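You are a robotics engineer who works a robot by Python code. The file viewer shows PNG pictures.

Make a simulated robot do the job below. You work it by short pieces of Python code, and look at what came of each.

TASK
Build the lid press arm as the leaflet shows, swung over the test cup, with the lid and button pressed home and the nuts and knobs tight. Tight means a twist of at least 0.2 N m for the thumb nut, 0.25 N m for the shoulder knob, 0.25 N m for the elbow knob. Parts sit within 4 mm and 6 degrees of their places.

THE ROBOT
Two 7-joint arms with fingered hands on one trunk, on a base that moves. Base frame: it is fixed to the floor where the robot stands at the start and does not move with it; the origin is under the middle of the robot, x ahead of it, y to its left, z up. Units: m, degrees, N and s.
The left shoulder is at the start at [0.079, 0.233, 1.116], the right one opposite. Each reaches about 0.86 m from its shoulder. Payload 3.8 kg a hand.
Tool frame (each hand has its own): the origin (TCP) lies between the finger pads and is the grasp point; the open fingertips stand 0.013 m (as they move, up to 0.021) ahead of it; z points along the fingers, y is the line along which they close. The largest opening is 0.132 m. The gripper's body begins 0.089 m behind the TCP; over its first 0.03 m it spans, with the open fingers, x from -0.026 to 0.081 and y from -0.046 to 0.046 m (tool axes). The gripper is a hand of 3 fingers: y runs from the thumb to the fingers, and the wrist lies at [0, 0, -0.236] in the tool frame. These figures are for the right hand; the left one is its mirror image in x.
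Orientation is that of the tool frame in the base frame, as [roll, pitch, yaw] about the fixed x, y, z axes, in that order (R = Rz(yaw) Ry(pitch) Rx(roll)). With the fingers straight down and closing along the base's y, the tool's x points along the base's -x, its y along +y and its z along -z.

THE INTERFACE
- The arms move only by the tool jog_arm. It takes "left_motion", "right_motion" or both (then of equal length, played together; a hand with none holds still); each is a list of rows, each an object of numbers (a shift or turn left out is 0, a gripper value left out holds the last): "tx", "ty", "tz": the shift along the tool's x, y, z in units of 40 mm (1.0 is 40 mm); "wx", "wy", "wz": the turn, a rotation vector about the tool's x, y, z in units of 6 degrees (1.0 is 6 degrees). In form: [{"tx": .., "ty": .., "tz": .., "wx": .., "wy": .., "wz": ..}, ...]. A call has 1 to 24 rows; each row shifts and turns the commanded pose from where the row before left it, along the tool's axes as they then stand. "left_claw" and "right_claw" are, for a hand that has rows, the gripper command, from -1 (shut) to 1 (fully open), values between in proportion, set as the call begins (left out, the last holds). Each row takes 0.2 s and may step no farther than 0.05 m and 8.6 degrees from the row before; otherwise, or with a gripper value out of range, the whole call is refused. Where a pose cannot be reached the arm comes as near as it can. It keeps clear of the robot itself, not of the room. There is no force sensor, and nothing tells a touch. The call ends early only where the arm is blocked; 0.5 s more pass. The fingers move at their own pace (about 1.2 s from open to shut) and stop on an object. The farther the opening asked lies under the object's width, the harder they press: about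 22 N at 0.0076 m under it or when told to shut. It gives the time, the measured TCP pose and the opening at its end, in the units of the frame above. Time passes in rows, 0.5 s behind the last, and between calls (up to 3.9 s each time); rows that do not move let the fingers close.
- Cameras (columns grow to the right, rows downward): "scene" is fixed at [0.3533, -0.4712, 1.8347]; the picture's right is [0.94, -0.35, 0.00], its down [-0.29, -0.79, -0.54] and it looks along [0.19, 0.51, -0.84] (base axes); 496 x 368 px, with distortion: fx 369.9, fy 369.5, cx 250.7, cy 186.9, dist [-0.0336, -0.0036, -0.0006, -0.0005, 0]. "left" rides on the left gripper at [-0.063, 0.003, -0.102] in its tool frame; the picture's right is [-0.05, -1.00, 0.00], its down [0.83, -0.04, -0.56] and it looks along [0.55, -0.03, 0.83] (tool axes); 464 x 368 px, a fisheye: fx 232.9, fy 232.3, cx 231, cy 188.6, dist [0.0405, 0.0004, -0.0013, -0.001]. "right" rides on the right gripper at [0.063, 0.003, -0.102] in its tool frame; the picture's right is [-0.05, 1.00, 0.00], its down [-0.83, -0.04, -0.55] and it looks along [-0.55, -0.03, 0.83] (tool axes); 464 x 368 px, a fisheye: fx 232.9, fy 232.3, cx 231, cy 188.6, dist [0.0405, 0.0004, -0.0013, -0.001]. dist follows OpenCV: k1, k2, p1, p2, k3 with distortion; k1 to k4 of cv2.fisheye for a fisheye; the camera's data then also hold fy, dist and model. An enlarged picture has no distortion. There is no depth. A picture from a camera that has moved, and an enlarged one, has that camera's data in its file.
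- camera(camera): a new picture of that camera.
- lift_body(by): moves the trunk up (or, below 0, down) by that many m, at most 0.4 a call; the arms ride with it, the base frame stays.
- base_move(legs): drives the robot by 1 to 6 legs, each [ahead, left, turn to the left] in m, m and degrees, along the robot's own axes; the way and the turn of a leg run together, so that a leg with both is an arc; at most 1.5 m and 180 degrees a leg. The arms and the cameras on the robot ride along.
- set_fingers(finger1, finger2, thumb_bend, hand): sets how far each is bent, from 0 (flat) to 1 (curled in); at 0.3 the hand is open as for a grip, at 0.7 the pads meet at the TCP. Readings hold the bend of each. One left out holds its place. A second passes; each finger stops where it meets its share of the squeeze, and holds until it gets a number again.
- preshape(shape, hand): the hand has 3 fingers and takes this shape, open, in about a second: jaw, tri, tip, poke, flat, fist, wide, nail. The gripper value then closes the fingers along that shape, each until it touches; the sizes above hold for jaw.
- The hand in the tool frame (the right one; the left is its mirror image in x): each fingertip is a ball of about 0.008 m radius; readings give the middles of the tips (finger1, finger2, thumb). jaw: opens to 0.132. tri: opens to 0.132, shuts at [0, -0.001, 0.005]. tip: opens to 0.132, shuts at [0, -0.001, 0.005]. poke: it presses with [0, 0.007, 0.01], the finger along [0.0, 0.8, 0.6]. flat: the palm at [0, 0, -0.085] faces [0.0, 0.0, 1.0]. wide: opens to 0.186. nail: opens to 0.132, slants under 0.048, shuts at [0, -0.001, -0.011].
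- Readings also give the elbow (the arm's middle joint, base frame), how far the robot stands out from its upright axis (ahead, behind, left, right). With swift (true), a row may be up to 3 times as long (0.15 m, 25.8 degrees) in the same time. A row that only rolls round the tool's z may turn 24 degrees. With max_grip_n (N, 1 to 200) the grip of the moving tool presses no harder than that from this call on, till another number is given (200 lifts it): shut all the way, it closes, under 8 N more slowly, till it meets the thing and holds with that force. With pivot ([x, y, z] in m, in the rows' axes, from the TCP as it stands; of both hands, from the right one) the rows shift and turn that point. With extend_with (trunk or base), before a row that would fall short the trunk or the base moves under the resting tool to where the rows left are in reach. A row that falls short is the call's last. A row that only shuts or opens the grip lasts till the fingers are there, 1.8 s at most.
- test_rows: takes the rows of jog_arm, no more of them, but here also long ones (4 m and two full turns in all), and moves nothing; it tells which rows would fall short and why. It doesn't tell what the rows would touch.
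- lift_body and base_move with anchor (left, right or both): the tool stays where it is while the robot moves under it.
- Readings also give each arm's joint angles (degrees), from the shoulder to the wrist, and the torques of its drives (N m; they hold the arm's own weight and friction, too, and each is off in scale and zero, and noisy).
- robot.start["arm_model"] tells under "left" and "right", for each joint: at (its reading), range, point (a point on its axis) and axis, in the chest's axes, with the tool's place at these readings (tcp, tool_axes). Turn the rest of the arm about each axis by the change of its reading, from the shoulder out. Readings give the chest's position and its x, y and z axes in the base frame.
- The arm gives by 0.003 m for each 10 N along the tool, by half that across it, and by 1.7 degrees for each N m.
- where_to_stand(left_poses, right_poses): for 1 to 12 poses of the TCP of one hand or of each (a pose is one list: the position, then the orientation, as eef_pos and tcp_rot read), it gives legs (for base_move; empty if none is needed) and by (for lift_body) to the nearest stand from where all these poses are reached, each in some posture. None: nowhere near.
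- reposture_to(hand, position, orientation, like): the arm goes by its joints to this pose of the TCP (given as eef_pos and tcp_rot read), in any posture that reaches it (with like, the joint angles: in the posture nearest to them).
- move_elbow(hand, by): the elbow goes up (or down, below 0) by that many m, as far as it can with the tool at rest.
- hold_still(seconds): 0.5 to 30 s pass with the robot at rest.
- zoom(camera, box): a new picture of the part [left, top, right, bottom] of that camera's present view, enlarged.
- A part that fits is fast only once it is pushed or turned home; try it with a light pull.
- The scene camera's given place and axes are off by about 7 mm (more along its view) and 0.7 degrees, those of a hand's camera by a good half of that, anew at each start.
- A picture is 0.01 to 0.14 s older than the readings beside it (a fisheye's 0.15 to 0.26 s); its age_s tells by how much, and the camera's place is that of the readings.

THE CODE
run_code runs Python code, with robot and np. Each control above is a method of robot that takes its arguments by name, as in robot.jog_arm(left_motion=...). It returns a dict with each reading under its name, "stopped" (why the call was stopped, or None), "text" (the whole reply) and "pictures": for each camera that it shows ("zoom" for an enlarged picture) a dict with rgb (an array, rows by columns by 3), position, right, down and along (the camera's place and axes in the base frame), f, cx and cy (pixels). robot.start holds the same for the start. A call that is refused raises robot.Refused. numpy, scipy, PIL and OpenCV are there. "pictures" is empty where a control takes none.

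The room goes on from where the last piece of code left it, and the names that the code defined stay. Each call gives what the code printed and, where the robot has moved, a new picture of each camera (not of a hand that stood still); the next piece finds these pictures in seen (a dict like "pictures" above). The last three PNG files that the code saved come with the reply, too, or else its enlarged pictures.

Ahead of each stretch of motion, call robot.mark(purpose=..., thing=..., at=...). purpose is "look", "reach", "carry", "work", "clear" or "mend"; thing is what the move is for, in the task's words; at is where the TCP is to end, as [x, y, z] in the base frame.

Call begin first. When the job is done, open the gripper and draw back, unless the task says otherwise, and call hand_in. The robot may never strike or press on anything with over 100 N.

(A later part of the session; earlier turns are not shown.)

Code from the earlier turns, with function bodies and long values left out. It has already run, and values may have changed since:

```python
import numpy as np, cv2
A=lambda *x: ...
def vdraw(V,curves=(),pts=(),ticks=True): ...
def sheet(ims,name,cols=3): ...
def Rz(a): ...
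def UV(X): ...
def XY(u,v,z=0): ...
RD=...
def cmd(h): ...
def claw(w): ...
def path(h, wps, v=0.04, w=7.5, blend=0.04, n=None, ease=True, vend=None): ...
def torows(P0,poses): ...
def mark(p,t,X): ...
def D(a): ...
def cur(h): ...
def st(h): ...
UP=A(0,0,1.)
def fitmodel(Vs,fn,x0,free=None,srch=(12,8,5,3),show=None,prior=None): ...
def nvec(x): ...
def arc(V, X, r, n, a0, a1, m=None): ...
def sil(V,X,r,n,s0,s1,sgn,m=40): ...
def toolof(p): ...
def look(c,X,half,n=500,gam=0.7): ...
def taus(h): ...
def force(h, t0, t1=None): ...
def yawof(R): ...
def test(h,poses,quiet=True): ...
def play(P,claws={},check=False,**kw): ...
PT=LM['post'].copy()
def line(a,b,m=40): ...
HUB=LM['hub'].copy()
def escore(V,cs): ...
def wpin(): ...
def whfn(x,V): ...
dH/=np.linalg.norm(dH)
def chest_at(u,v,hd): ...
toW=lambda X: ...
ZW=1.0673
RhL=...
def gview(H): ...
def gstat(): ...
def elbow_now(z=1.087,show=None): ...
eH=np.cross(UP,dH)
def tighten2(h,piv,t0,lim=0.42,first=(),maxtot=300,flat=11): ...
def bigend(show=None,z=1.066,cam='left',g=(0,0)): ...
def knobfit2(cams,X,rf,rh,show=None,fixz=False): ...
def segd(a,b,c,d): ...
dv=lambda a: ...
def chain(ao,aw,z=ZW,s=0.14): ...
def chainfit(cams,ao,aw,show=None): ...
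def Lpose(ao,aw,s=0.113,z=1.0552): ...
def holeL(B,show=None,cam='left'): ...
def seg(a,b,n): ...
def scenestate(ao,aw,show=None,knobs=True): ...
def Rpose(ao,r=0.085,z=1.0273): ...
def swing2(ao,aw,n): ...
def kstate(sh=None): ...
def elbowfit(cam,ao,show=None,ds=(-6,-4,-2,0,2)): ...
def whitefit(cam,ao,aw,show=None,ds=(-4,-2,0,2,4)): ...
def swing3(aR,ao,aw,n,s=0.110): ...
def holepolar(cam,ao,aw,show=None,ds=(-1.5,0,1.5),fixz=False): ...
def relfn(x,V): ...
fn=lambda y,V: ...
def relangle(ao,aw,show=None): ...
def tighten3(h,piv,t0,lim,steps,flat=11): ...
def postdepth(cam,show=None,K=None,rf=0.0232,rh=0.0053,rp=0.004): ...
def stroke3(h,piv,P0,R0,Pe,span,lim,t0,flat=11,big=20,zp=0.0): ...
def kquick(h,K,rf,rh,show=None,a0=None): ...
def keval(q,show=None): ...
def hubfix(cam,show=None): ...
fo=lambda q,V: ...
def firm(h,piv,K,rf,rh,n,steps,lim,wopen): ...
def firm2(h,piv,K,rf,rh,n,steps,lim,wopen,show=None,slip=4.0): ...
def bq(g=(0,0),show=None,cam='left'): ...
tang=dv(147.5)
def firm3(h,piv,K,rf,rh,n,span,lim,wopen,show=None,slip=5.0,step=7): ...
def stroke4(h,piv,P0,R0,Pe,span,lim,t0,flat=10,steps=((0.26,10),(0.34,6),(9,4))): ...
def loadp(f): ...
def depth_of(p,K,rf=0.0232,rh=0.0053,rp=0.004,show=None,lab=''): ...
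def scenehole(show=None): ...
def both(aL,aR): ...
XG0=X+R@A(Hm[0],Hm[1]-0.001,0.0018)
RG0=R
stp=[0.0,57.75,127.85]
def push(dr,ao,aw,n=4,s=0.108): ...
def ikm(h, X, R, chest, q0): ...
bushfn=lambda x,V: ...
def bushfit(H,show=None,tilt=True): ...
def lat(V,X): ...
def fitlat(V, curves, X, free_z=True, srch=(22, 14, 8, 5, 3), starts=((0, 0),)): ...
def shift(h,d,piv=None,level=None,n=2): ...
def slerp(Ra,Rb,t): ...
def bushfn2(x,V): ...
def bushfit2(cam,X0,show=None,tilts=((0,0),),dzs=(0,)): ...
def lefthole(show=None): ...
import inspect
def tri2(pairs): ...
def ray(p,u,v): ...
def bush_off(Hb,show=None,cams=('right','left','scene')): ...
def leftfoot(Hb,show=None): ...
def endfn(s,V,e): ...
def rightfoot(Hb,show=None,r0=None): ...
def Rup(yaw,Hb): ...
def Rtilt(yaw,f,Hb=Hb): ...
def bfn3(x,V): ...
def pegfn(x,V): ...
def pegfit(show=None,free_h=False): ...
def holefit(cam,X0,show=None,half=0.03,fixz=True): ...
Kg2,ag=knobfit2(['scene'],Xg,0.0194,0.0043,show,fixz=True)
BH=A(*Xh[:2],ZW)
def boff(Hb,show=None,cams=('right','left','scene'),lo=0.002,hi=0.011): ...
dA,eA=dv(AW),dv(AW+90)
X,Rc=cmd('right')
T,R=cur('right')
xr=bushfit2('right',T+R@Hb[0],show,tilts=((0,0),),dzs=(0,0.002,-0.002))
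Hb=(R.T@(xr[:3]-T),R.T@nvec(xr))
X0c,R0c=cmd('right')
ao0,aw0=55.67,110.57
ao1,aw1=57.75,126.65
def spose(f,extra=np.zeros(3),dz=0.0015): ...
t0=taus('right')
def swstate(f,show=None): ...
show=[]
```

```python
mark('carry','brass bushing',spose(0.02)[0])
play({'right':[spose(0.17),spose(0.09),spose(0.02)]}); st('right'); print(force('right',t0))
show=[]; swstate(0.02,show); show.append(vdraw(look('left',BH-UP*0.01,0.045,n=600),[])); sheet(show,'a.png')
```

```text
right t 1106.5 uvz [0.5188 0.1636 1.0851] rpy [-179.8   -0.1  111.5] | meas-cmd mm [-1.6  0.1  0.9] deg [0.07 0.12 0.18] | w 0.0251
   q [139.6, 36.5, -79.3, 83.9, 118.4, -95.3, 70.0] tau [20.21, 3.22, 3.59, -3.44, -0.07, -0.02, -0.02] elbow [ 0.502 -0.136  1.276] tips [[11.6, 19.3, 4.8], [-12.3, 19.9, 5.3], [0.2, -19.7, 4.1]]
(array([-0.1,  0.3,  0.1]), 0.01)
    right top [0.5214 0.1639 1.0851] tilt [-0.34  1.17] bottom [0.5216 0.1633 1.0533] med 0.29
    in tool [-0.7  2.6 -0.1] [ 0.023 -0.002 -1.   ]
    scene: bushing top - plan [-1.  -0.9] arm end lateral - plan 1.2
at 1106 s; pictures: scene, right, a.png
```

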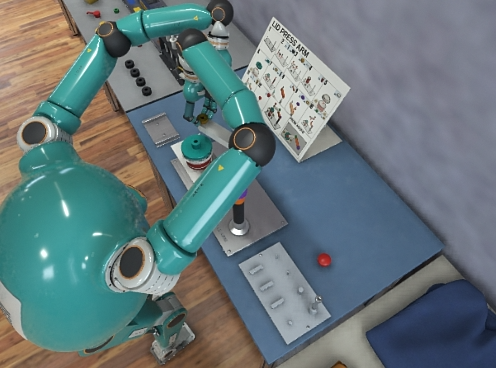

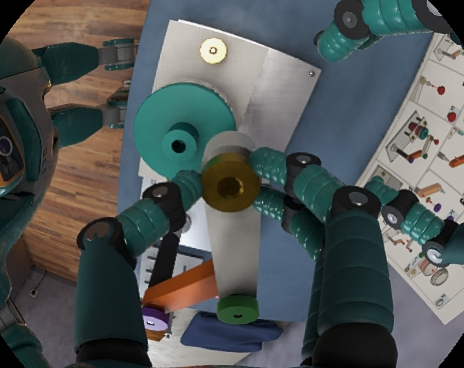

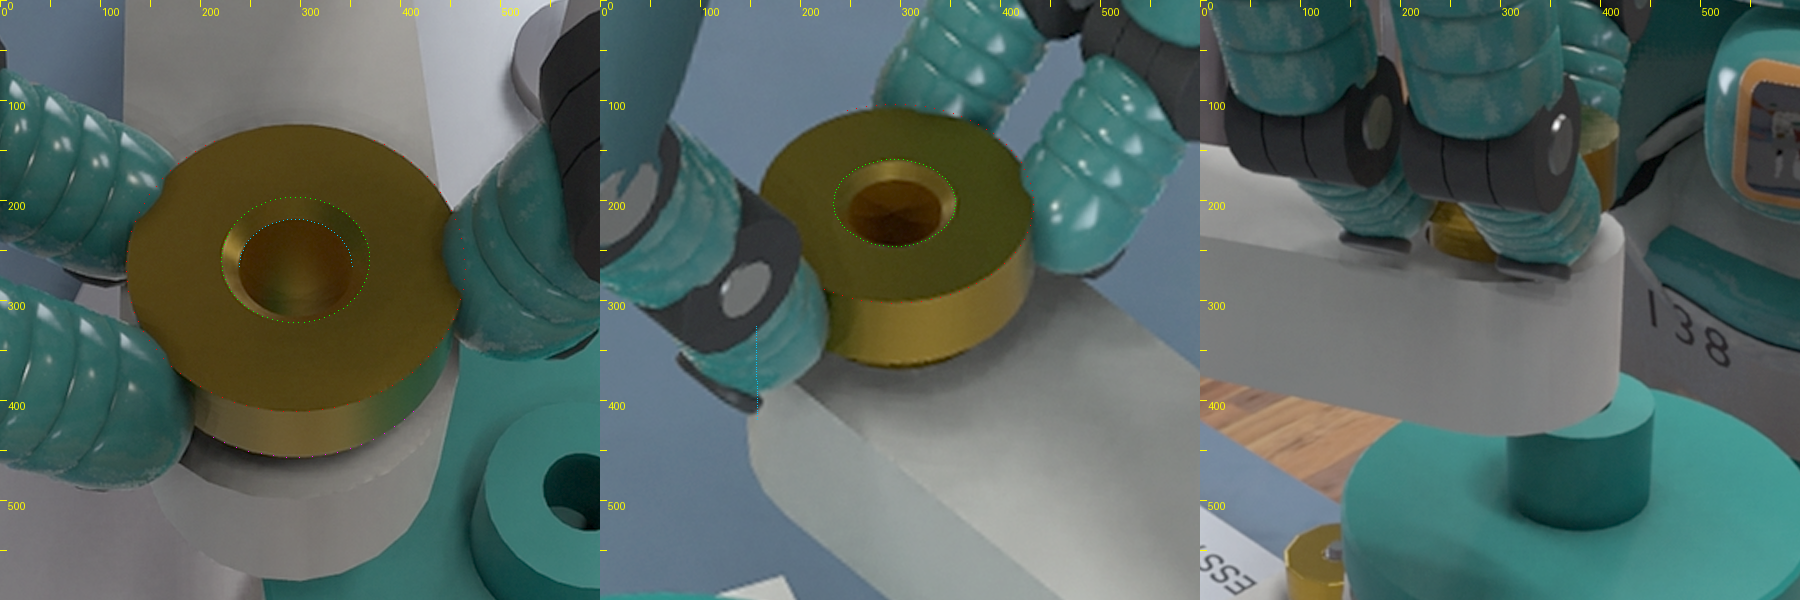

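```python
X,Rc=cmd('right')
mark('clear','brass bushing',X+UP*0.02)
play({'right':[(X,Rc),(X+UP*0.001,Rc),(X+UP*0.008,Rc),(X+UP*0.02,Rc)]},{'right':claw(0.048)}); st('right')
show=[]
xr=bushfit2('right',BH+UP*0.0102,show,tilts=((0,0),),dzs=(0,0.003,0.006))
show.append(vdraw(look('left',BH+UP*0.0,0.035,n=600),[])); show.append(vdraw(look('scene',BH+UP*0.0,0.035,n=600),[])); sheet(show,'a.png')
print(UV(XG0),yawof(RG0),UV(tang),yawof(RhL),RhL[:,2].round(3),RG0[:,2].round(3),stp)
```

```text
right t 1108.7 uvz [0.5209 0.1626 1.1042] rpy [-179.9   -0.1  111.5] | meas-cmd mm [ 0.5 -0.9 -0. ] deg [ 0.13 -0.02  0.21] | w 0.0483
   q [142.1, 36.2, -79.8, 81.0, 120.3, -97.0, 68.4] tau [19.51, 3.57, 2.93, -3.79, 0.04, 0.01, -0.05] elbow [ 0.494 -0.129  1.288] tips [[12.0, 32.2, 4.7], [-12.5, 32.2, 5.3], [0.6, -33.1, 4.0]]
    right top [0.5227 0.1622 1.0772] tilt [-0.11  0.28] bottom [0.5228 0.1621 1.0454] med 0.26
[0.5685 0.0359 1.0845] -119.40000000000003 [-0.8434  0.5373  0.    ] -53.25036512281456 [ 0.312 -0.285 -0.906] [-0.  0. -1.] [0.005, 57.75, 124.3]
at 1109 s; pictures: scene, right, a.png
```

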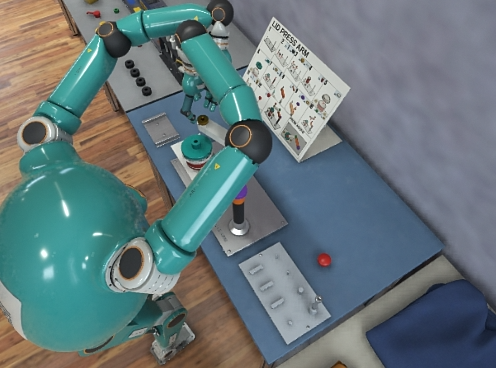

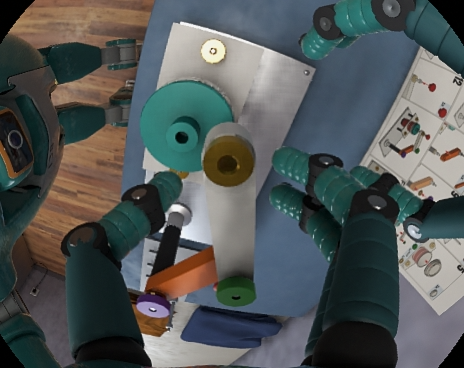

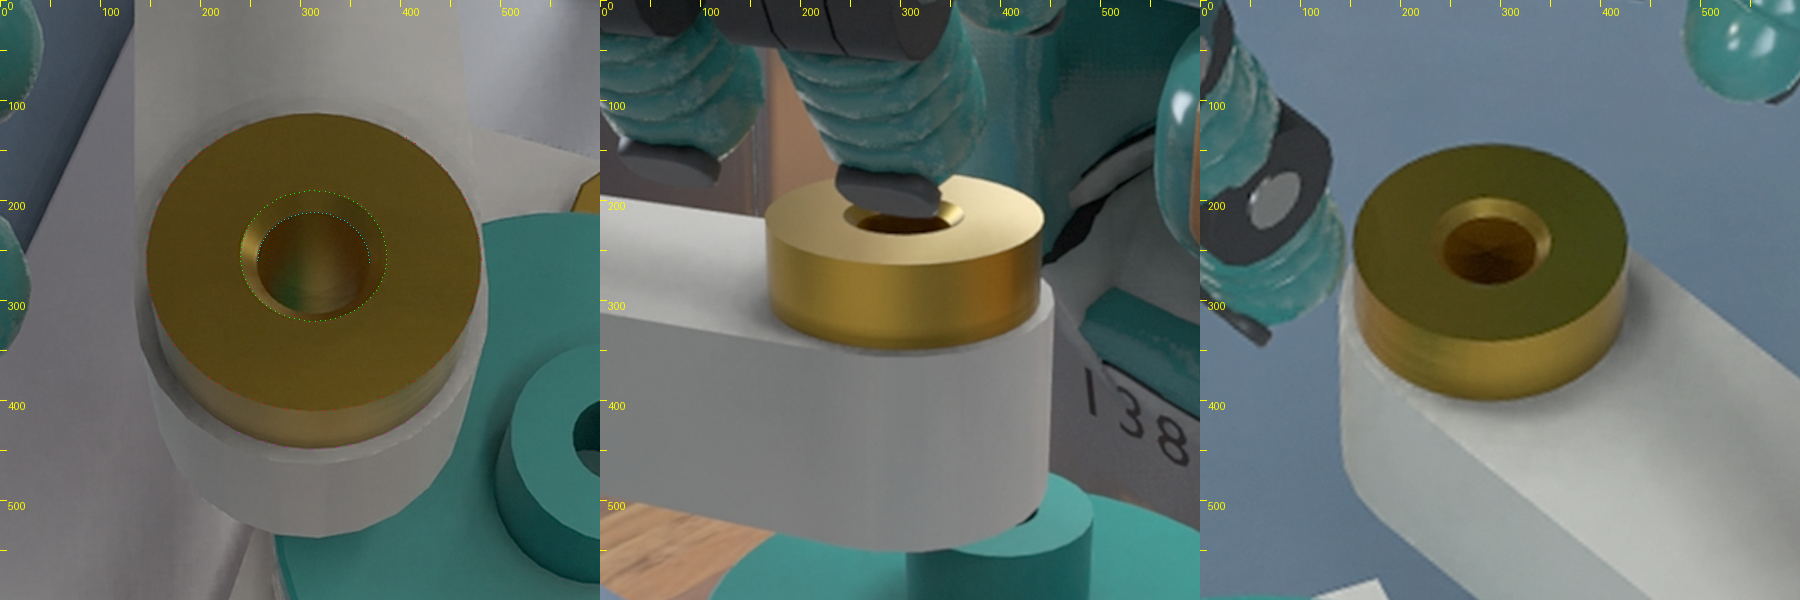

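```python
Kg2=A(*Kg2[:2],1.0853)
RG0=D(57.0); XGk=Kg2-RG0@A(0,0.0016,0.0)-UP*0.0008
Xc,Rc=cmd('right')
PR=path('right',[(XY(0.535,0.125,1.113),D(100)),(XGk+UP*0.026,D(60)),(XGk,RG0)],v=0.035,w=7.5,blend=0.02)
XLg,RLg=Lpose(55.67,110.57,0.108)
Xl,Rl=cmd('left')
PL=path('left',[(Xl+UP*0.035+XY(0.0,0.0,0),slerp(Rl,RLg,0.2)),(XLg+UP*0.055+dv(110)*0.01,slerp(Rl,RLg,0.92)),(XLg+UP*0.035,RLg)],v=0.035,w=7.5,blend=0.02)
wait=max(len(PR)-5,0)
PL=[cmd('left')]*wait+PL; PR=PR+[PR[-1]]*(len(PL)-len(PR))
print(len(PR),len(PL),test('right',PR),test('left',PL))
for i in range(0,len(PR),2):
    hr=PR[i][0]+PR[i][1]@A(0.07,0,-0.10); bl=PL[i][0]+PL[i][1]@A(0,0,-0.11); br=PR[i][0]+PR[i][1]@A(0,0,-0.11)
    print(i,(np.linalg.norm(hr-bl)*1000).round(0),(np.linalg.norm(br-bl)*1000).round(0),end=' | ')
```

```text
left hand would fall short: row 15, 16, 17 (row 15: the arm would meet the other arm; short by 0.005 m and 5.0 degrees; the last pose is in reach with the trunk moved by -0.2 m; with extend_with the robot looks for a place from which the rows are in reach)
left fingertips at the last pose, as now bent (base frame): [[0.453, 0.215, 1.085], [0.464, 0.197, 1.096], [0.541, 0.257, 1.092]]
17 17 True False
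0 127.0 141.0 | 2 118.0 166.0 | 4 119.0 185.0 | 6 141.0 211.0 | 8 158.0 218.0 | 10 149.0 201.0 | 12 140.0 183.0 | 14 138.0 171.0 | 16 127.0 155.0 |
at 1109 s; pictures: scene
```

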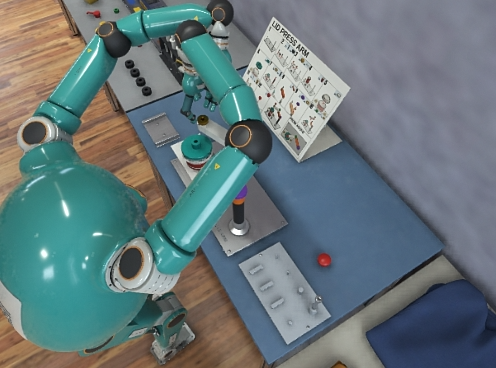

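```python
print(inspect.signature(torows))
def test2(P):
    kw={h+'_motion':torows(h,p) for h,p in P.items()}
    r=robot.test_rows(**kw); print(r['text'][:400]); return 'short' not in r['text']
ok=test2({'right':PR,'left':PL})
if ok:
    mark('reach','green elbow knob and white arm',XGk)
    play({'right':PR,'left':PL},{'right':claw(0.056),'left':claw(0.06)}); st('right'); st('left')
    show=[]
    Hm,an=keval(kquick('right',Kg2,0.0194,0.0043),show)
    xl=bushfit2('scene',BH+UP*0.0102,show)
    show.append(vdraw(look('left',BH+UP*0.0,0.06,n=600),[]))
    sheet(show,'a.png')
```

```text
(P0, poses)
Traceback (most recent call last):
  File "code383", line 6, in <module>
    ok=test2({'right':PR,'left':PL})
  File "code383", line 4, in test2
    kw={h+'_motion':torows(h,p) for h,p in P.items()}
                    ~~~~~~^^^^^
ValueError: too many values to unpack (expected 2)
at 1109 s; pictures: none, as the robot has not moved
```

```python
def test2(P):
    kw={h+'_motion':torows(cmd(h),p) for h,p in P.items()}
    r=robot.test_rows(**kw); ok='short' not in r['text']
    if not ok: print(r['text'][:400])
    return ok
ok=test2({'right':PR,'left':PL}); print(ok)
if ok:
    mark('reach','green elbow knob and white arm',XGk)
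    play({'right':PR,'left':PL},{'right':claw(0.056),'left':claw(0.06)}); st('right'); st('left')
    show=[]
    Hm,an=keval(kquick('right',Kg2,0.0194,0.0043),show)
    show.append(vdraw(look('scene',BH+UP*0.0,0.05,n=600),[]))
    show.append(vdraw(look('left',BH+UP*0.0,0.06,n=600),[]))
    sheet(show,'a.png')
```

```text
True
right t 1112.4 uvz [0.5698 0.0322 1.0852] rpy [179.8  -0.2  57.1] | meas-cmd mm [-1.7 -1.3  0.7] deg [ 0.05 -0.27  0.07] | w 0.0552
   q [143.0, 58.6, -89.6, 96.8, 121.8, -92.4, 112.5] tau [19.26, 1.16, 3.19, -3.9, -0.07, 0.02, 0.03] elbow [ 0.493 -0.254  1.29 ] tips [[11.8, 36.0, 4.6], [-12.2, 35.3, 5.6], [0.2, -35.9, 4.2]]
left t 1112.4 uvz [0.5347 0.1348 1.0957] rpy [-179.8  -24.9  -69.5] | meas-cmd mm [ 1.1 -0.7  1. ] deg [ 0.2  -0.16  0.07] | w 0.0597
   q [144.0, 65.5, -90.8, 106.4, -51.7, 66.2, 76.2] tau [10.71, 1.43, 7.13, -2.24, 0.16, -0.31, -0.14] elbow [0.315 0.465 1.293] tips [[-11.5, 37.7, 5.6], [12.1, 37.9, 4.7], [0.2, -39.8, 3.9]]
   knob angle to hand 0.5, to table 27.6, med 0.44 [ 0.5  2.1 -1.1]
at 1112 s; pictures: scene, right, left, a.png
```

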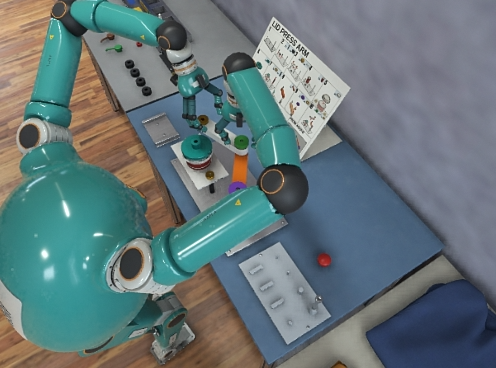

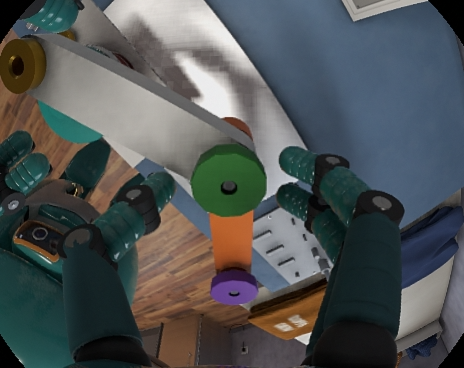

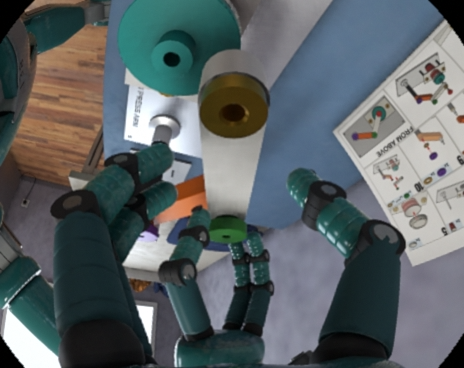

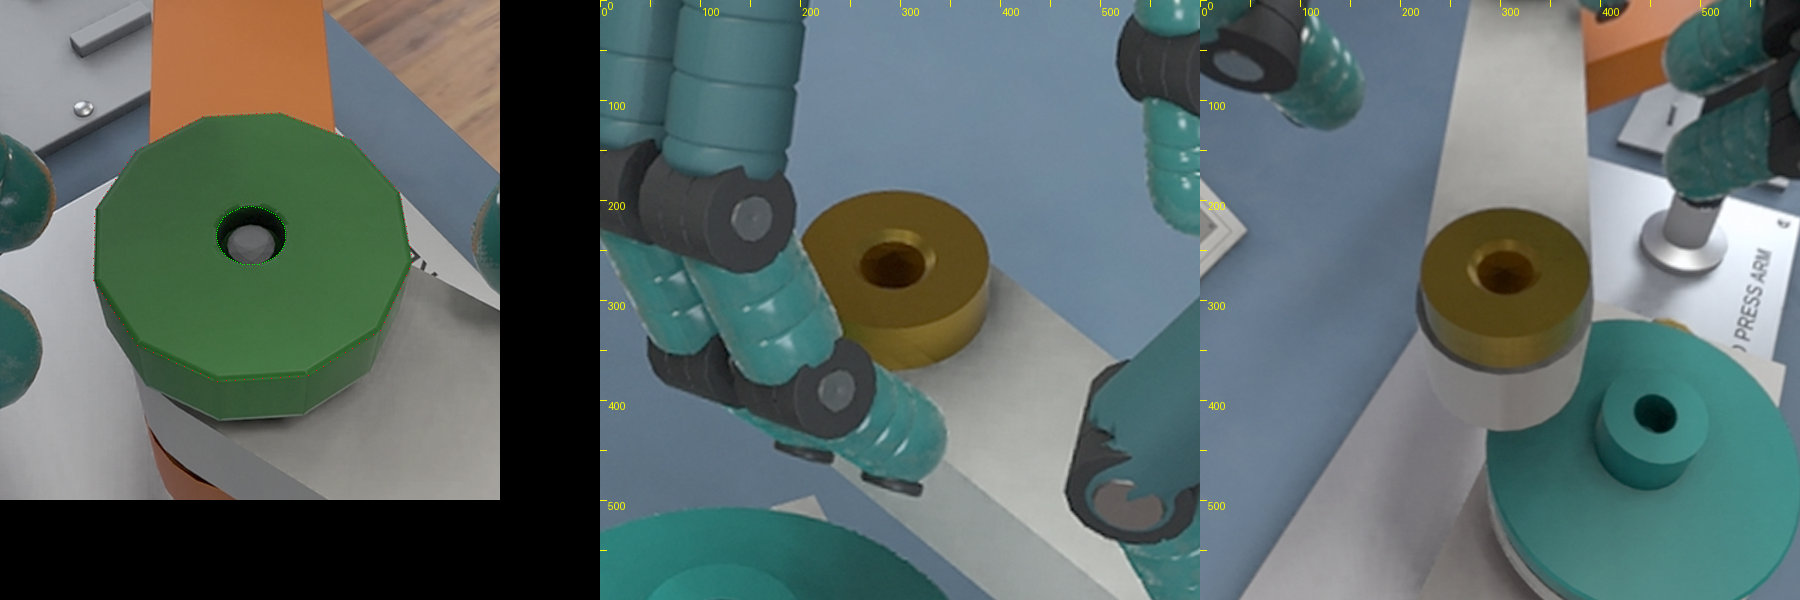

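```python
ZF=ZW+0.0102
def polar(P):
    d=np.linalg.norm((P-PT)[:2]); az=np.degrees(np.arctan2(*UV(P-PT)[1::-1])); rel=2*np.degrees(np.arccos(d/0.28)); return az-rel/2,az+rel/2
def fq(B,show=None,cam='left',hubvis=1):
    B=A(B[0],B[1],ZF); V=look(cam,(B+HUB)/2+UP*0.002,0.05,n=700)
    def fn(x,V):
        b=A(x[0],x[1],ZF+x[4]); y=A(x[2],x[3],HUB[2]+x[4])
        cs=[arc(V,b,0.016,UP,-180,180),arc(V,b,0.007,UP,-180,180),arc(V,b-UP*0.0342,0.0179,UP,-60,60)]
        return cs+[arc(V,y,0.014,UP,-75,75),arc(V,y,0.0057,UP,-45,45),sil(V,y,0.014,UP,0.003,0.014,1),sil(V,y,0.014,UP,0.003,0.014,-1),arc(V,y-UP*0.02,0.014,UP,-70,70)]
    rs=[fitmodel([V],fn,[*(B+eH*de+dH*dd)[:2],*HUB[:2],0.0],srch=(22,14,8,5,3)) for dd in (-0.002,0.002) for de in (-0.004,0,0.004)]
    x,m=max(rs,key=lambda r:escore(V,fn(r[0],V)))
    if show is not None: show.append(cv2.resize(vdraw(V,fn(x,V)),(600,600)))
    ob=A(x[0]-x[2],x[1]-x[3],0); ao,aw=polar(HUB+ob); T,R=toolof(V['src']); bt=R.T@(A(x[0],x[1],ZF+x[4])-T)
    print('   left: bushing - hub along %.2f across %.2f | orange %.2f white %.2f | in tool'%(ob@dH*1000,ob@eH*1000,ao,aw),(bt*1000).round(1),'dz %.1f med %.2f'%(x[4]*1000,m)); return ob,bt,A(x[2]-HUB[0],x[3]-HUB[1],x[4])
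def fs(B,show=None):
    B=A(B[0],B[1],ZF); V=look('scene',B,0.03,n=600); f2=lambda y,V:[arc(V,y[:3],0.016,UP,30,200),arc(V,y[:3],0.007,UP,-180,180),arc(V,y[:3]-UP*0.0015,0.0054,UP,90,270)]
    y,m=max([fitmodel([V],f2,[*(B+eH*de+dH*dd)],free=[1,1,0],srch=(22,14,8,5,3)) for de in (-0.004,0,0.004) for dd in (-0.003,0.003)],key=lambda r:escore(V,f2(r[0],V)))
    if show is not None: show.append(vdraw(V,f2(y,V)))
    ob=y-HUB; ob[2]=0; print('   scene: bushing - hub along %.2f across %.2f | orange %.2f white %.2f med %.2f'%(ob@dH*1000,ob@eH*1000,*polar(y),m)); return ob
show=[]
ob,bt,herr=fq(BH,show); os_=fs(BH,show); print(UV(herr)*1000)
sheet(show,'a.png')
```

```text
left: bushing - hub along -9.66 across -39.70 | orange 55.73 white 110.84 | in tool [-35.1   1.1   5.4] dz -1.5 med 0.30
   scene: bushing - hub along -9.16 across -39.60 | orange 55.95 white 110.81 med 0.54
[ 0.5341 -1.4719 -1.4989]
at 1112 s; pictures: a.png
```

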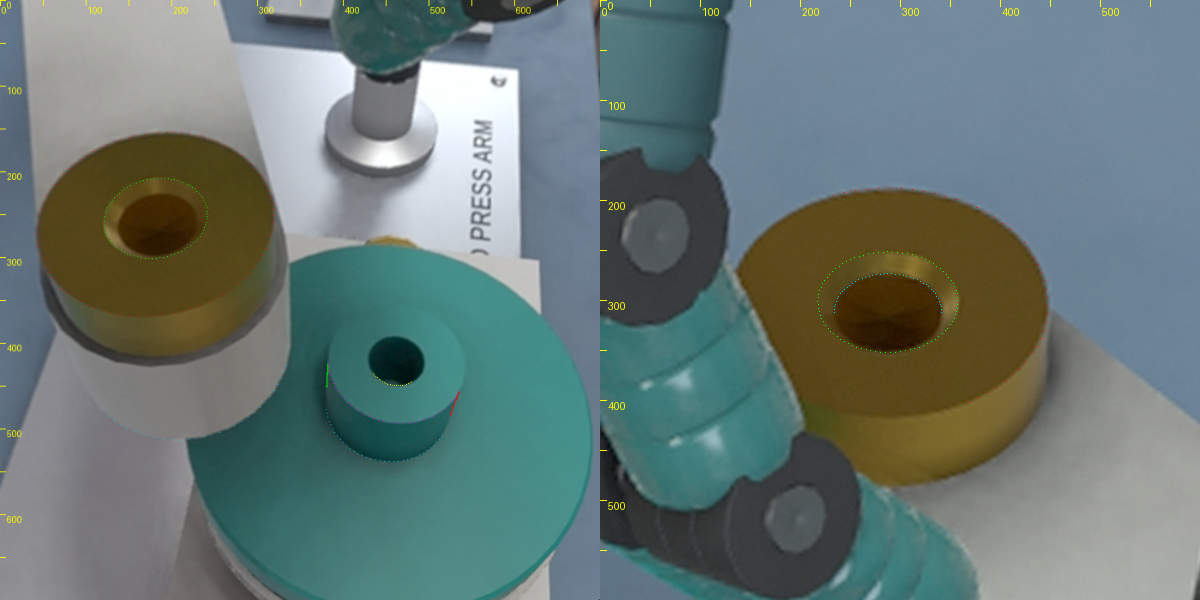

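```python
Xl,Rl=cmd('left'); LOFF=Rl@A(0,0.0018,0)
def Lp(ao,aw,s=0.108):
    X,R_=Lpose(ao,aw,s); return X+Rz(aw-110.57)@LOFF,R_
XLg,RLg=Lp(55.67,110.57)
mark('reach','white arm',XLg)
PL=path('left',[(XLg,RLg)],v=0.014,w=5)
play({'left':PL})
play({'left':[cmd('left')],'right':[cmd('right')]},{'left':claw(0.0395),'right':claw(0.041)}); st('left'); st('right')
tL=taus('left'); tR=taus('right')
show=[]; ob,bt,herr=fq(BH,show); os_=fs(BH,show); Hm,an=keval(kquick('right',Kg2,0.0194,0.0043),show)
sheet(show,'a.png')
```

```text
left t 1114.9 uvz [0.5338 0.1341 1.0615] rpy [-179.9  -24.9  -69.6] | meas-cmd mm [ 1.9 -0.8  1.7] deg [ 0.12 -0.09 -0.14] | w 0.0398
   q [141.1, 65.6, -93.1, 110.4, -55.1, 61.0, 77.3] tau [11.69, 2.04, 6.85, -2.09, 0.08, -0.34, -0.02] elbow [0.319 0.466 1.285] tips [[-11.9, 27.0, 5.1], [12.6, 27.3, 5.0], [-0.3, -27.5, 3.6]]
right t 1114.9 uvz [0.5698 0.0322 1.0853] rpy [179.8  -0.2  57.1] | meas-cmd mm [-1.7 -1.4  0.8] deg [ 0.05 -0.28  0.07] | w 0.0403
   q [142.5, 58.5, -89.8, 96.9, 121.6, -92.0, 112.5] tau [18.63, 1.37, 3.23, -3.66, -0.06, 0.01, -0.01] elbow [ 0.491 -0.253  1.295] tips [[11.9, 28.4, 4.9], [-12.4, 27.9, 6.0], [0.1, -28.6, 3.9]]
   left: bushing - hub along -9.28 across -39.43 | orange 55.88 white 110.91 | in tool [-20.8  -0.3 -28. ] dz 0.6 med 0.28
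   scene: bushing - hub along -8.97 across -38.91 | orange 55.95 white 111.10 med 0.52
   knob angle to hand 0.5, to table 27.6, med 0.62 [-1.3  1.8  0.9]
at 1115 s; pictures: scene, right, left, a.png
```

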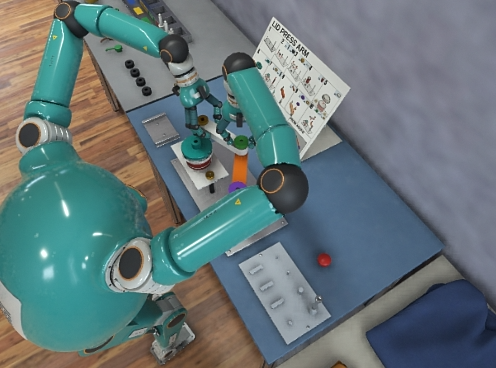

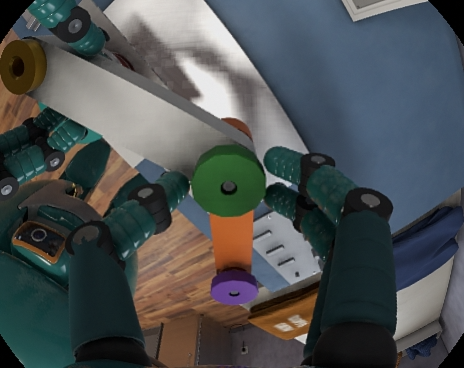

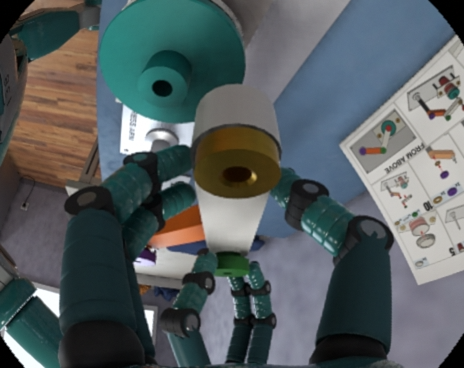

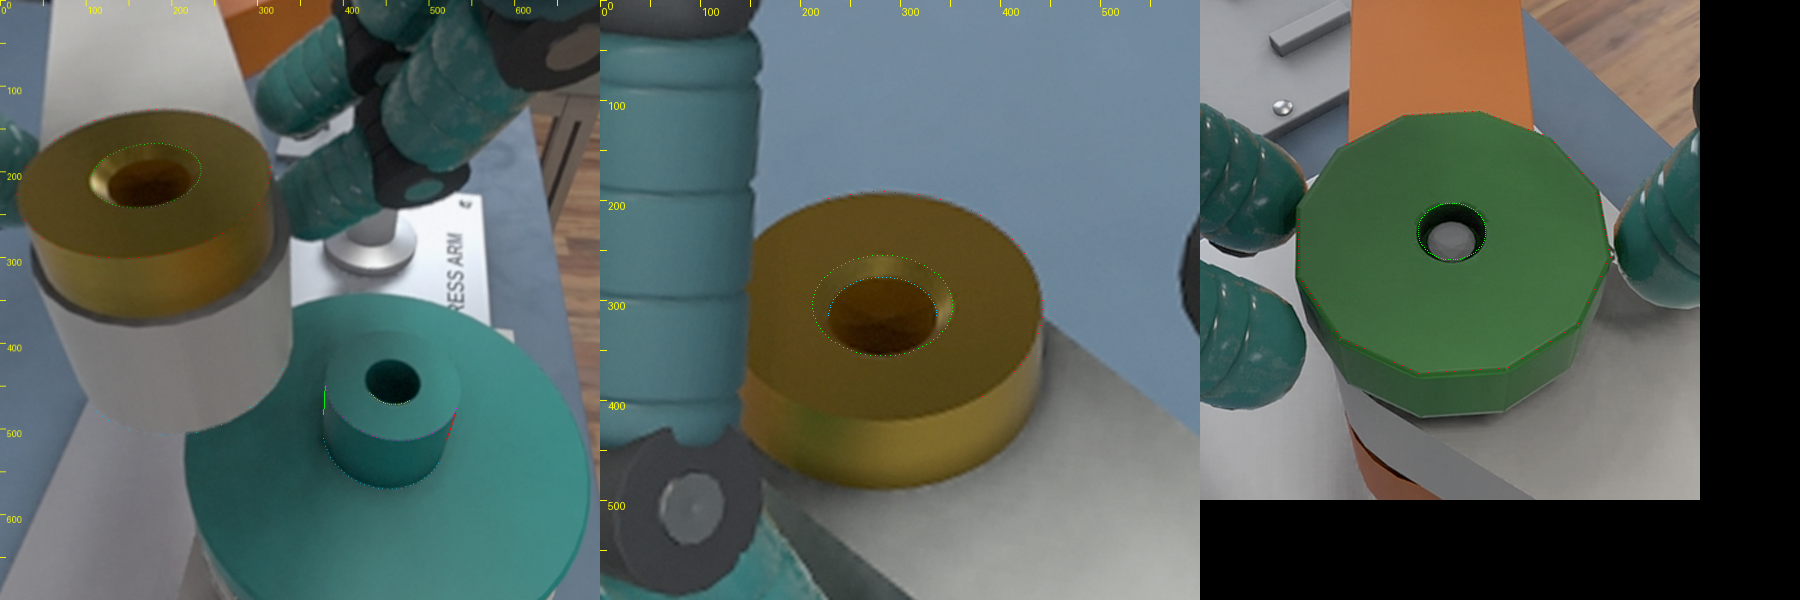

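```python
XG0,RG0=cmd('right'); tang=dv(147); stp=[0.0,55.67,110.57]
def push(dr,ao,aw,n=4,s=0.108):
    d0,a0,w0=stp; ts=np.linspace(0,1,n+1)[1:]
    play({'right':[(XG0+tang*(d0+(dr-d0)*t),RG0) for t in ts],'left':[Lp(a0+(ao-a0)*t,w0+(aw-w0)*t,s) for t in ts]}); stp[:]=[dr,ao,aw]
    print('t',RD['time_s'],'R',force('right',tR),(A(RD['right_fingertips'])[:,1]*1000).round(1),'L',force('left',tL),(A(RD['left_fingertips'])[:,1]*1000).round(1))
mark('mend','white arm',Lp(57.75,126.6)[0])
push(0.002,56.1,114.5,n=4)
show=[]; ob,bt,herr=fq(chain(56.1,113.5),show); os_=fs(chain(56.1,113.5),show); Hm,an=keval(kquick('right',Kg2,0.0194,0.0043),show)
sheet(show,'a.png')
```

```text
t 1116.0 R (array([ 0.2, -0.2,  0.5]), -0.02) [ 28.3  27.9 -29.7] L (array([0.1, 0.6, 1. ]), -0.03) [ 28.6  27.3 -30.2]
   left: bushing - hub along -6.63 across -32.19 | orange 56.27 white 113.83 | in tool [-20.5  -2.6 -27.1] dz 0.5 med 0.29
   scene: bushing - hub along -6.53 across -31.19 | orange 56.21 white 114.26 med 0.50
   knob angle to hand 2.6, to table 29.7, med 0.60 [-1.   1.6 -0.6]
at 1117 s; pictures: scene, left, a.png
```

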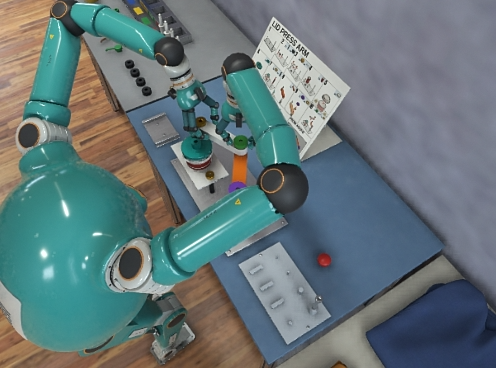

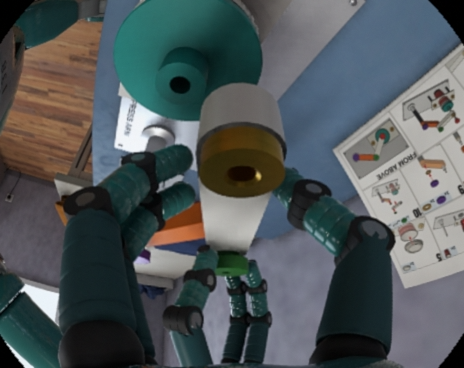

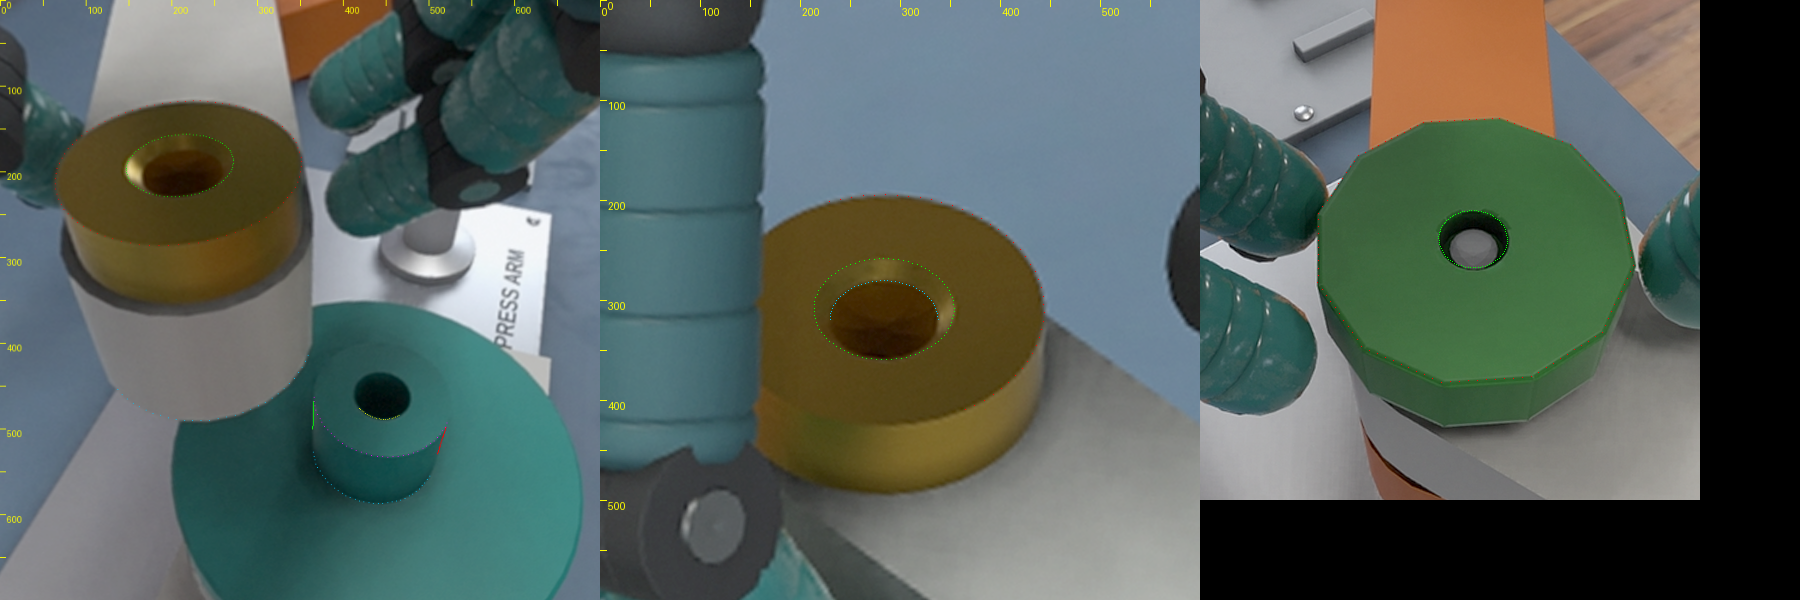

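```python
push(0.0045,57.3,124.6,n=8)
show=[]; ob,bt,herr=fq(chain(57.3,124.2),show); os_=fs(chain(57.3,124.2),show); Hm,an=keval(kquick('right',chain(57.3,0,1.0853,0),0.0194,0.0043),show)
sheet(show,'a.png')
```

```text
t 1119.0 R (array([ 0.7, -0.3, -1.1]), 0.03) [ 28.6  29.9 -29.7] L (array([-1.4,  1.2,  2.7]), 0.07) [ 28.6  27.3 -30.2]
   left: bushing - hub along -3.29 across -5.91 | orange 56.28 white 124.68 | in tool [-17.   -2.6 -27.6] dz 0.5 med 0.50
   scene: bushing - hub along -2.79 across -3.53 | orange 56.48 white 125.59 med 0.55
   knob angle to hand 13.1, to table 10.2, med 0.64 [-2.2  4.2  0.4]
at 1119 s; pictures: scene, left, a.png
```

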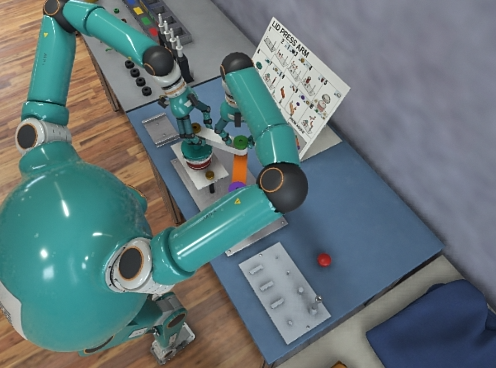

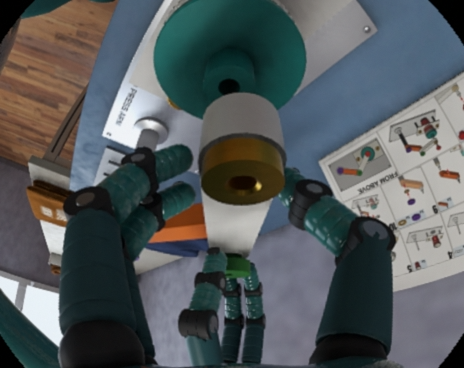

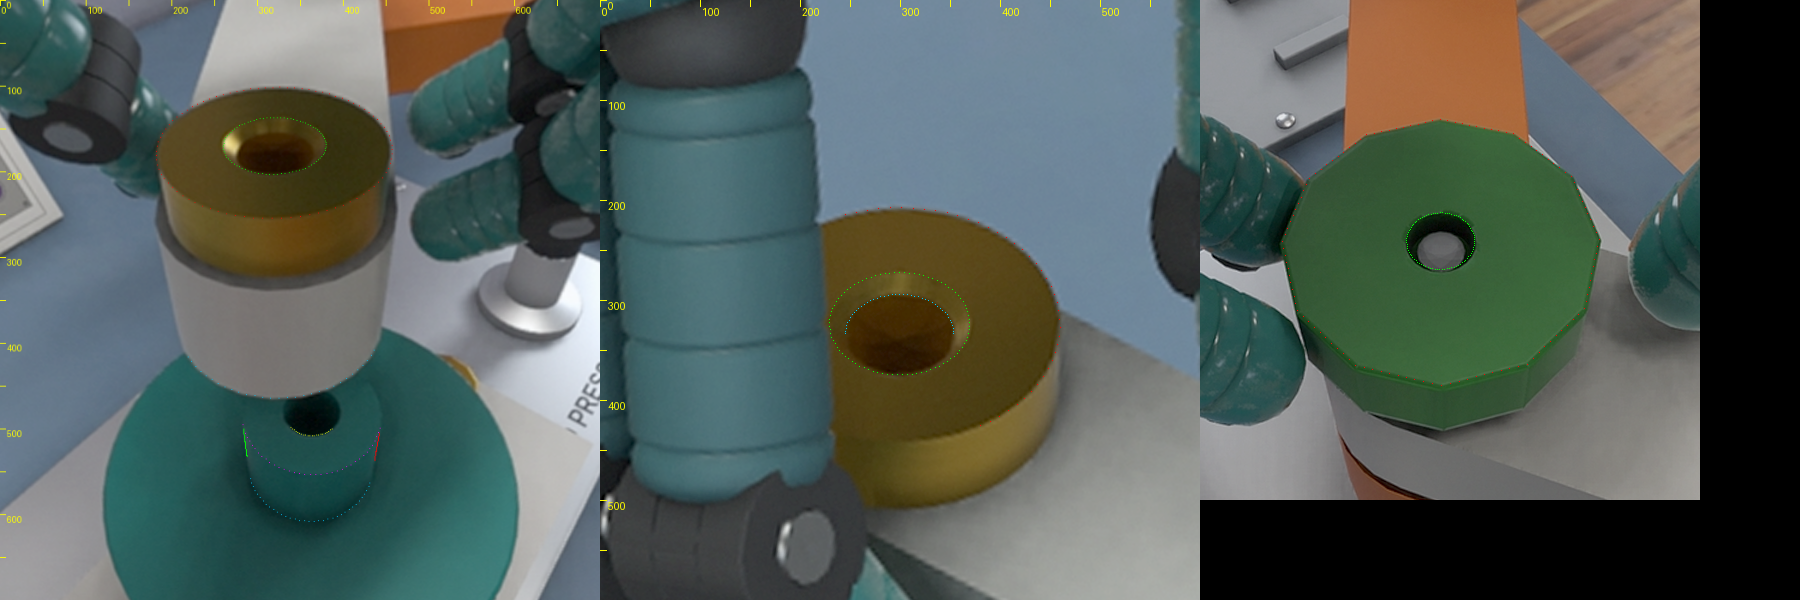

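```python
show=[]; ob,bt,herr=fq(chain(56.4,125.2),show); os_=fs(chain(56.4,125.2),show)
push(0.0080,57.5,125.2,n=3)
show=[]; ob,bt,herr=fq(chain(57.3,125.8),show); os_=fs(chain(57.3,125.8),show); Hm,an=keval(kquick('right',chain(57.3,0,1.0853,0),0.0194,0.0043),show)
sheet(show,'a.png')
```

```text
left: bushing - hub along -3.27 across -5.93 | orange 56.29 white 124.67 | in tool [-17.   -2.6 -27.6] dz 0.5 med 0.49
   scene: bushing - hub along -2.87 across -3.49 | orange 56.44 white 125.62 med 0.58
t 1119.9 R (array([ 0.5, -0.6, -0.5]), -0.02) [ 30.5  29.9 -29.7] L (array([-1.7,  1.1,  3.2]), -0.03) [ 28.6  27.3 -28.7]
   left: bushing - hub along -2.71 across -3.52 | orange 56.51 white 125.58 | in tool [-17.9  -1.1 -27.5] dz 1.0 med 0.51
   scene: bushing - hub along -2.45 across -3.01 | orange 56.62 white 125.75 med 0.63
   knob angle to hand 14.3, to table 11.2, med 0.34 [-0.9  5.8 -0.6]
at 1120 s; pictures: scene, a.png
```

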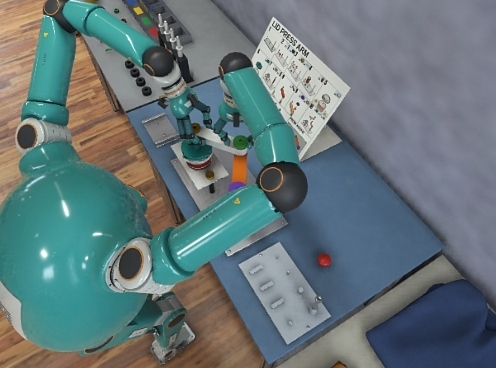

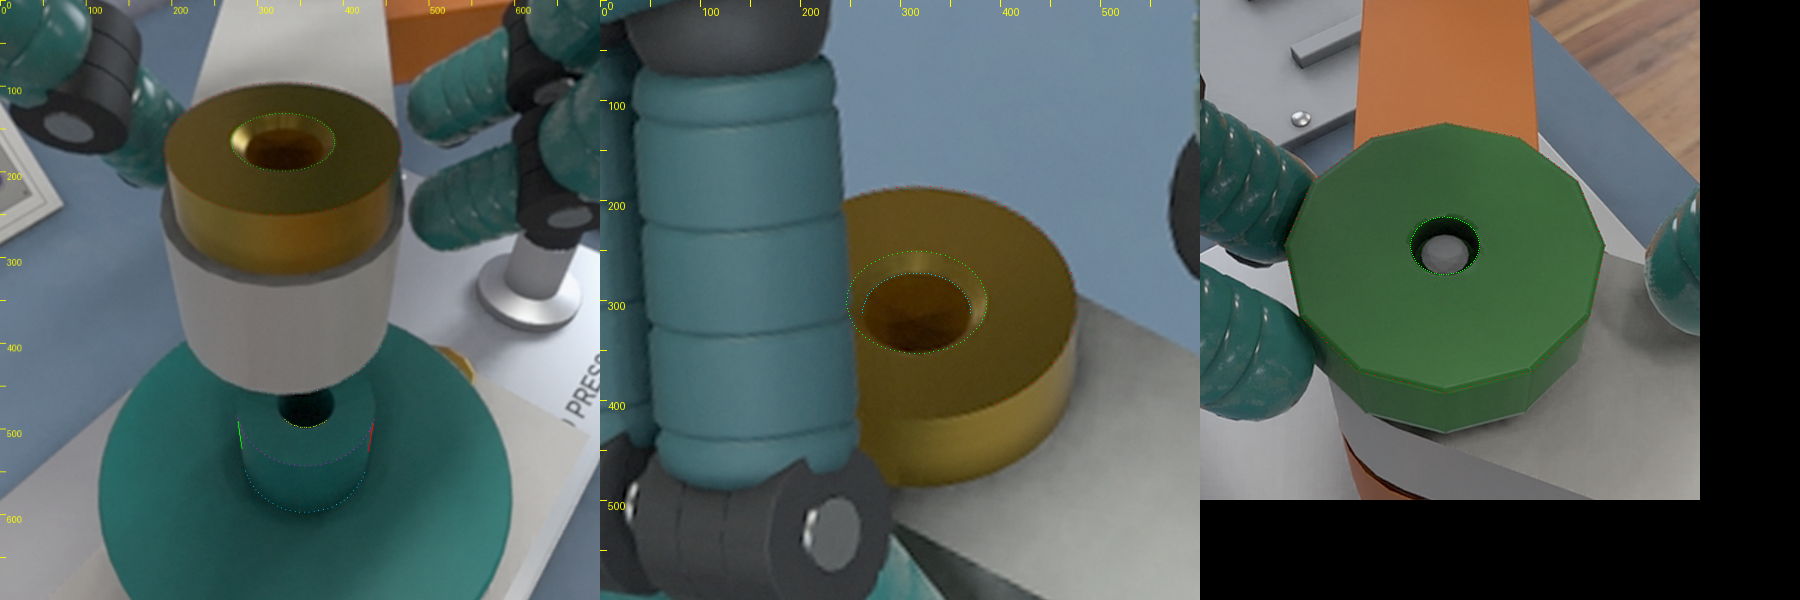

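```python
push(0.0112,57.7,125.0,n=3)
show=[]; ob,bt,herr=fq(chain(57.3,126.2),show); os_=fs(chain(57.3,126.2),show); Hm,an=keval(kquick('right',chain(57.3,0,1.0853,0),0.0194,0.0043),show)
sheet(show,'a.png')
```

```text
t 1121.0 R (array([ 2.6, -1.3,  0.8]), -0.03) [ 30.   30.5 -29.7] L (array([-1.6,  0.6,  2.8]), -0.02) [ 28.6  27.3 -28.7]
   left: bushing - hub along -2.32 across -2.94 | orange 56.68 white 125.76 | in tool [-17.5  -0.3 -27.3] dz 0.6 med 0.57
   scene: bushing - hub along -2.48 across -2.73 | orange 56.61 white 125.87 med 0.52
   knob angle to hand 14.6, to table 11.6, med 0.44 [-0.6  9.3 -1.3]
at 1121 s; pictures: scene, a.png
```

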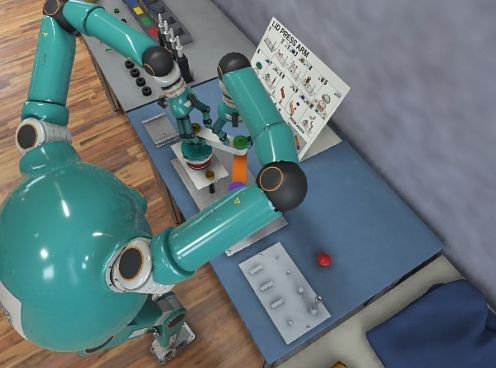

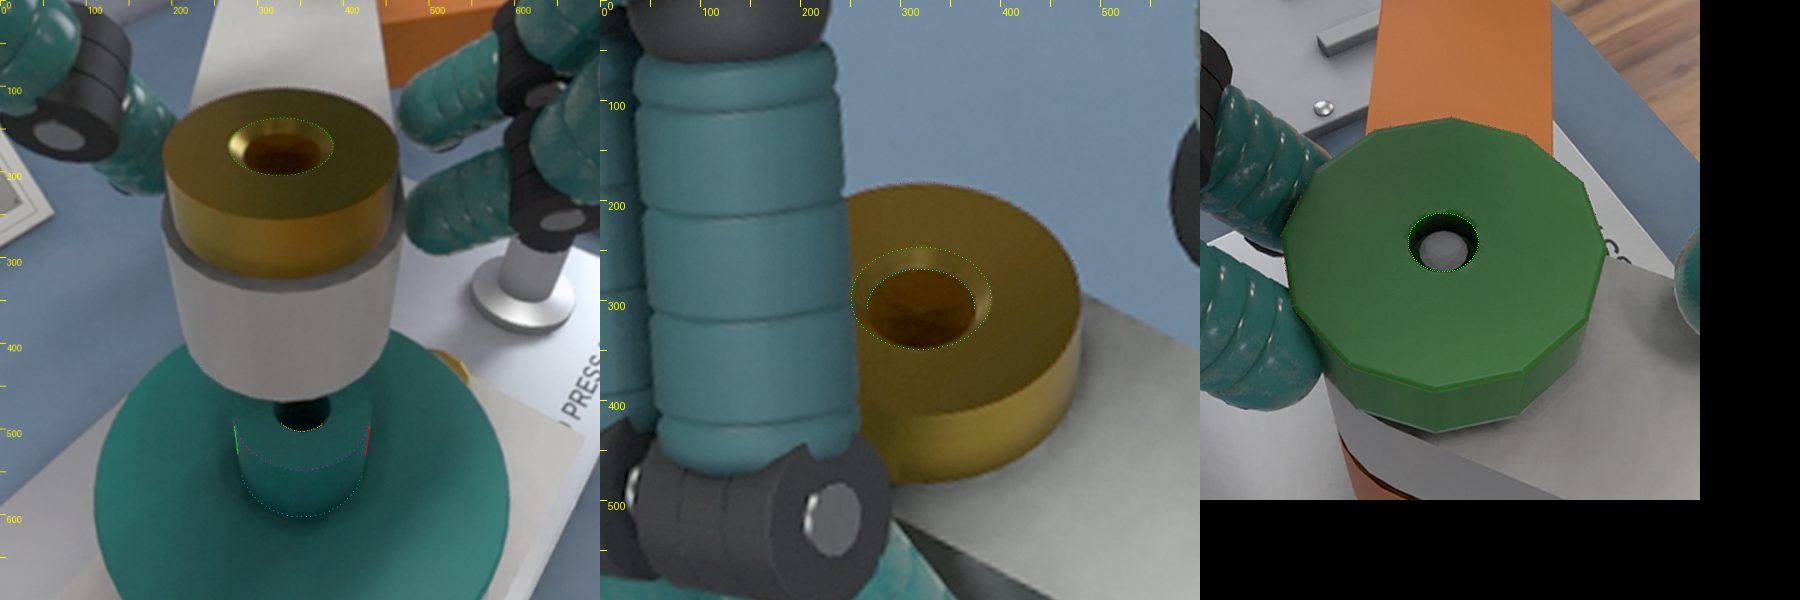

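```python
push(0.0122,57.7,126.1,n=3)
show=[]; ob,bt,herr=fq(chain(57.3,126.2),show); os_=fs(chain(57.3,126.2),show); Hm,an=keval(kquick('right',chain(57.3,0,1.0853,0),0.0194,0.0043),show)
sheet(show,'a.png')
```

```text
t 1122.8 R (array([ 2.9, -0.1, -0.2]), -0.0) [ 28.8  29.2 -29.7] L (array([-1.7,  1. ,  3.7]), -0.01) [ 28.6  27.3 -28.7]
   left: bushing - hub along -1.54 across -1.88 | orange 57.02 white 126.08 | in tool [-18.2  -1.9 -27. ] dz 1.8 med 0.48
   scene: bushing - hub along -1.03 across -1.60 | orange 57.24 white 126.11 med 0.52
   knob angle to hand 14.9, to table 12.1, med 0.47 [-1.6  8.9 -1.9]
at 1123 s; pictures: scene, a.png
```

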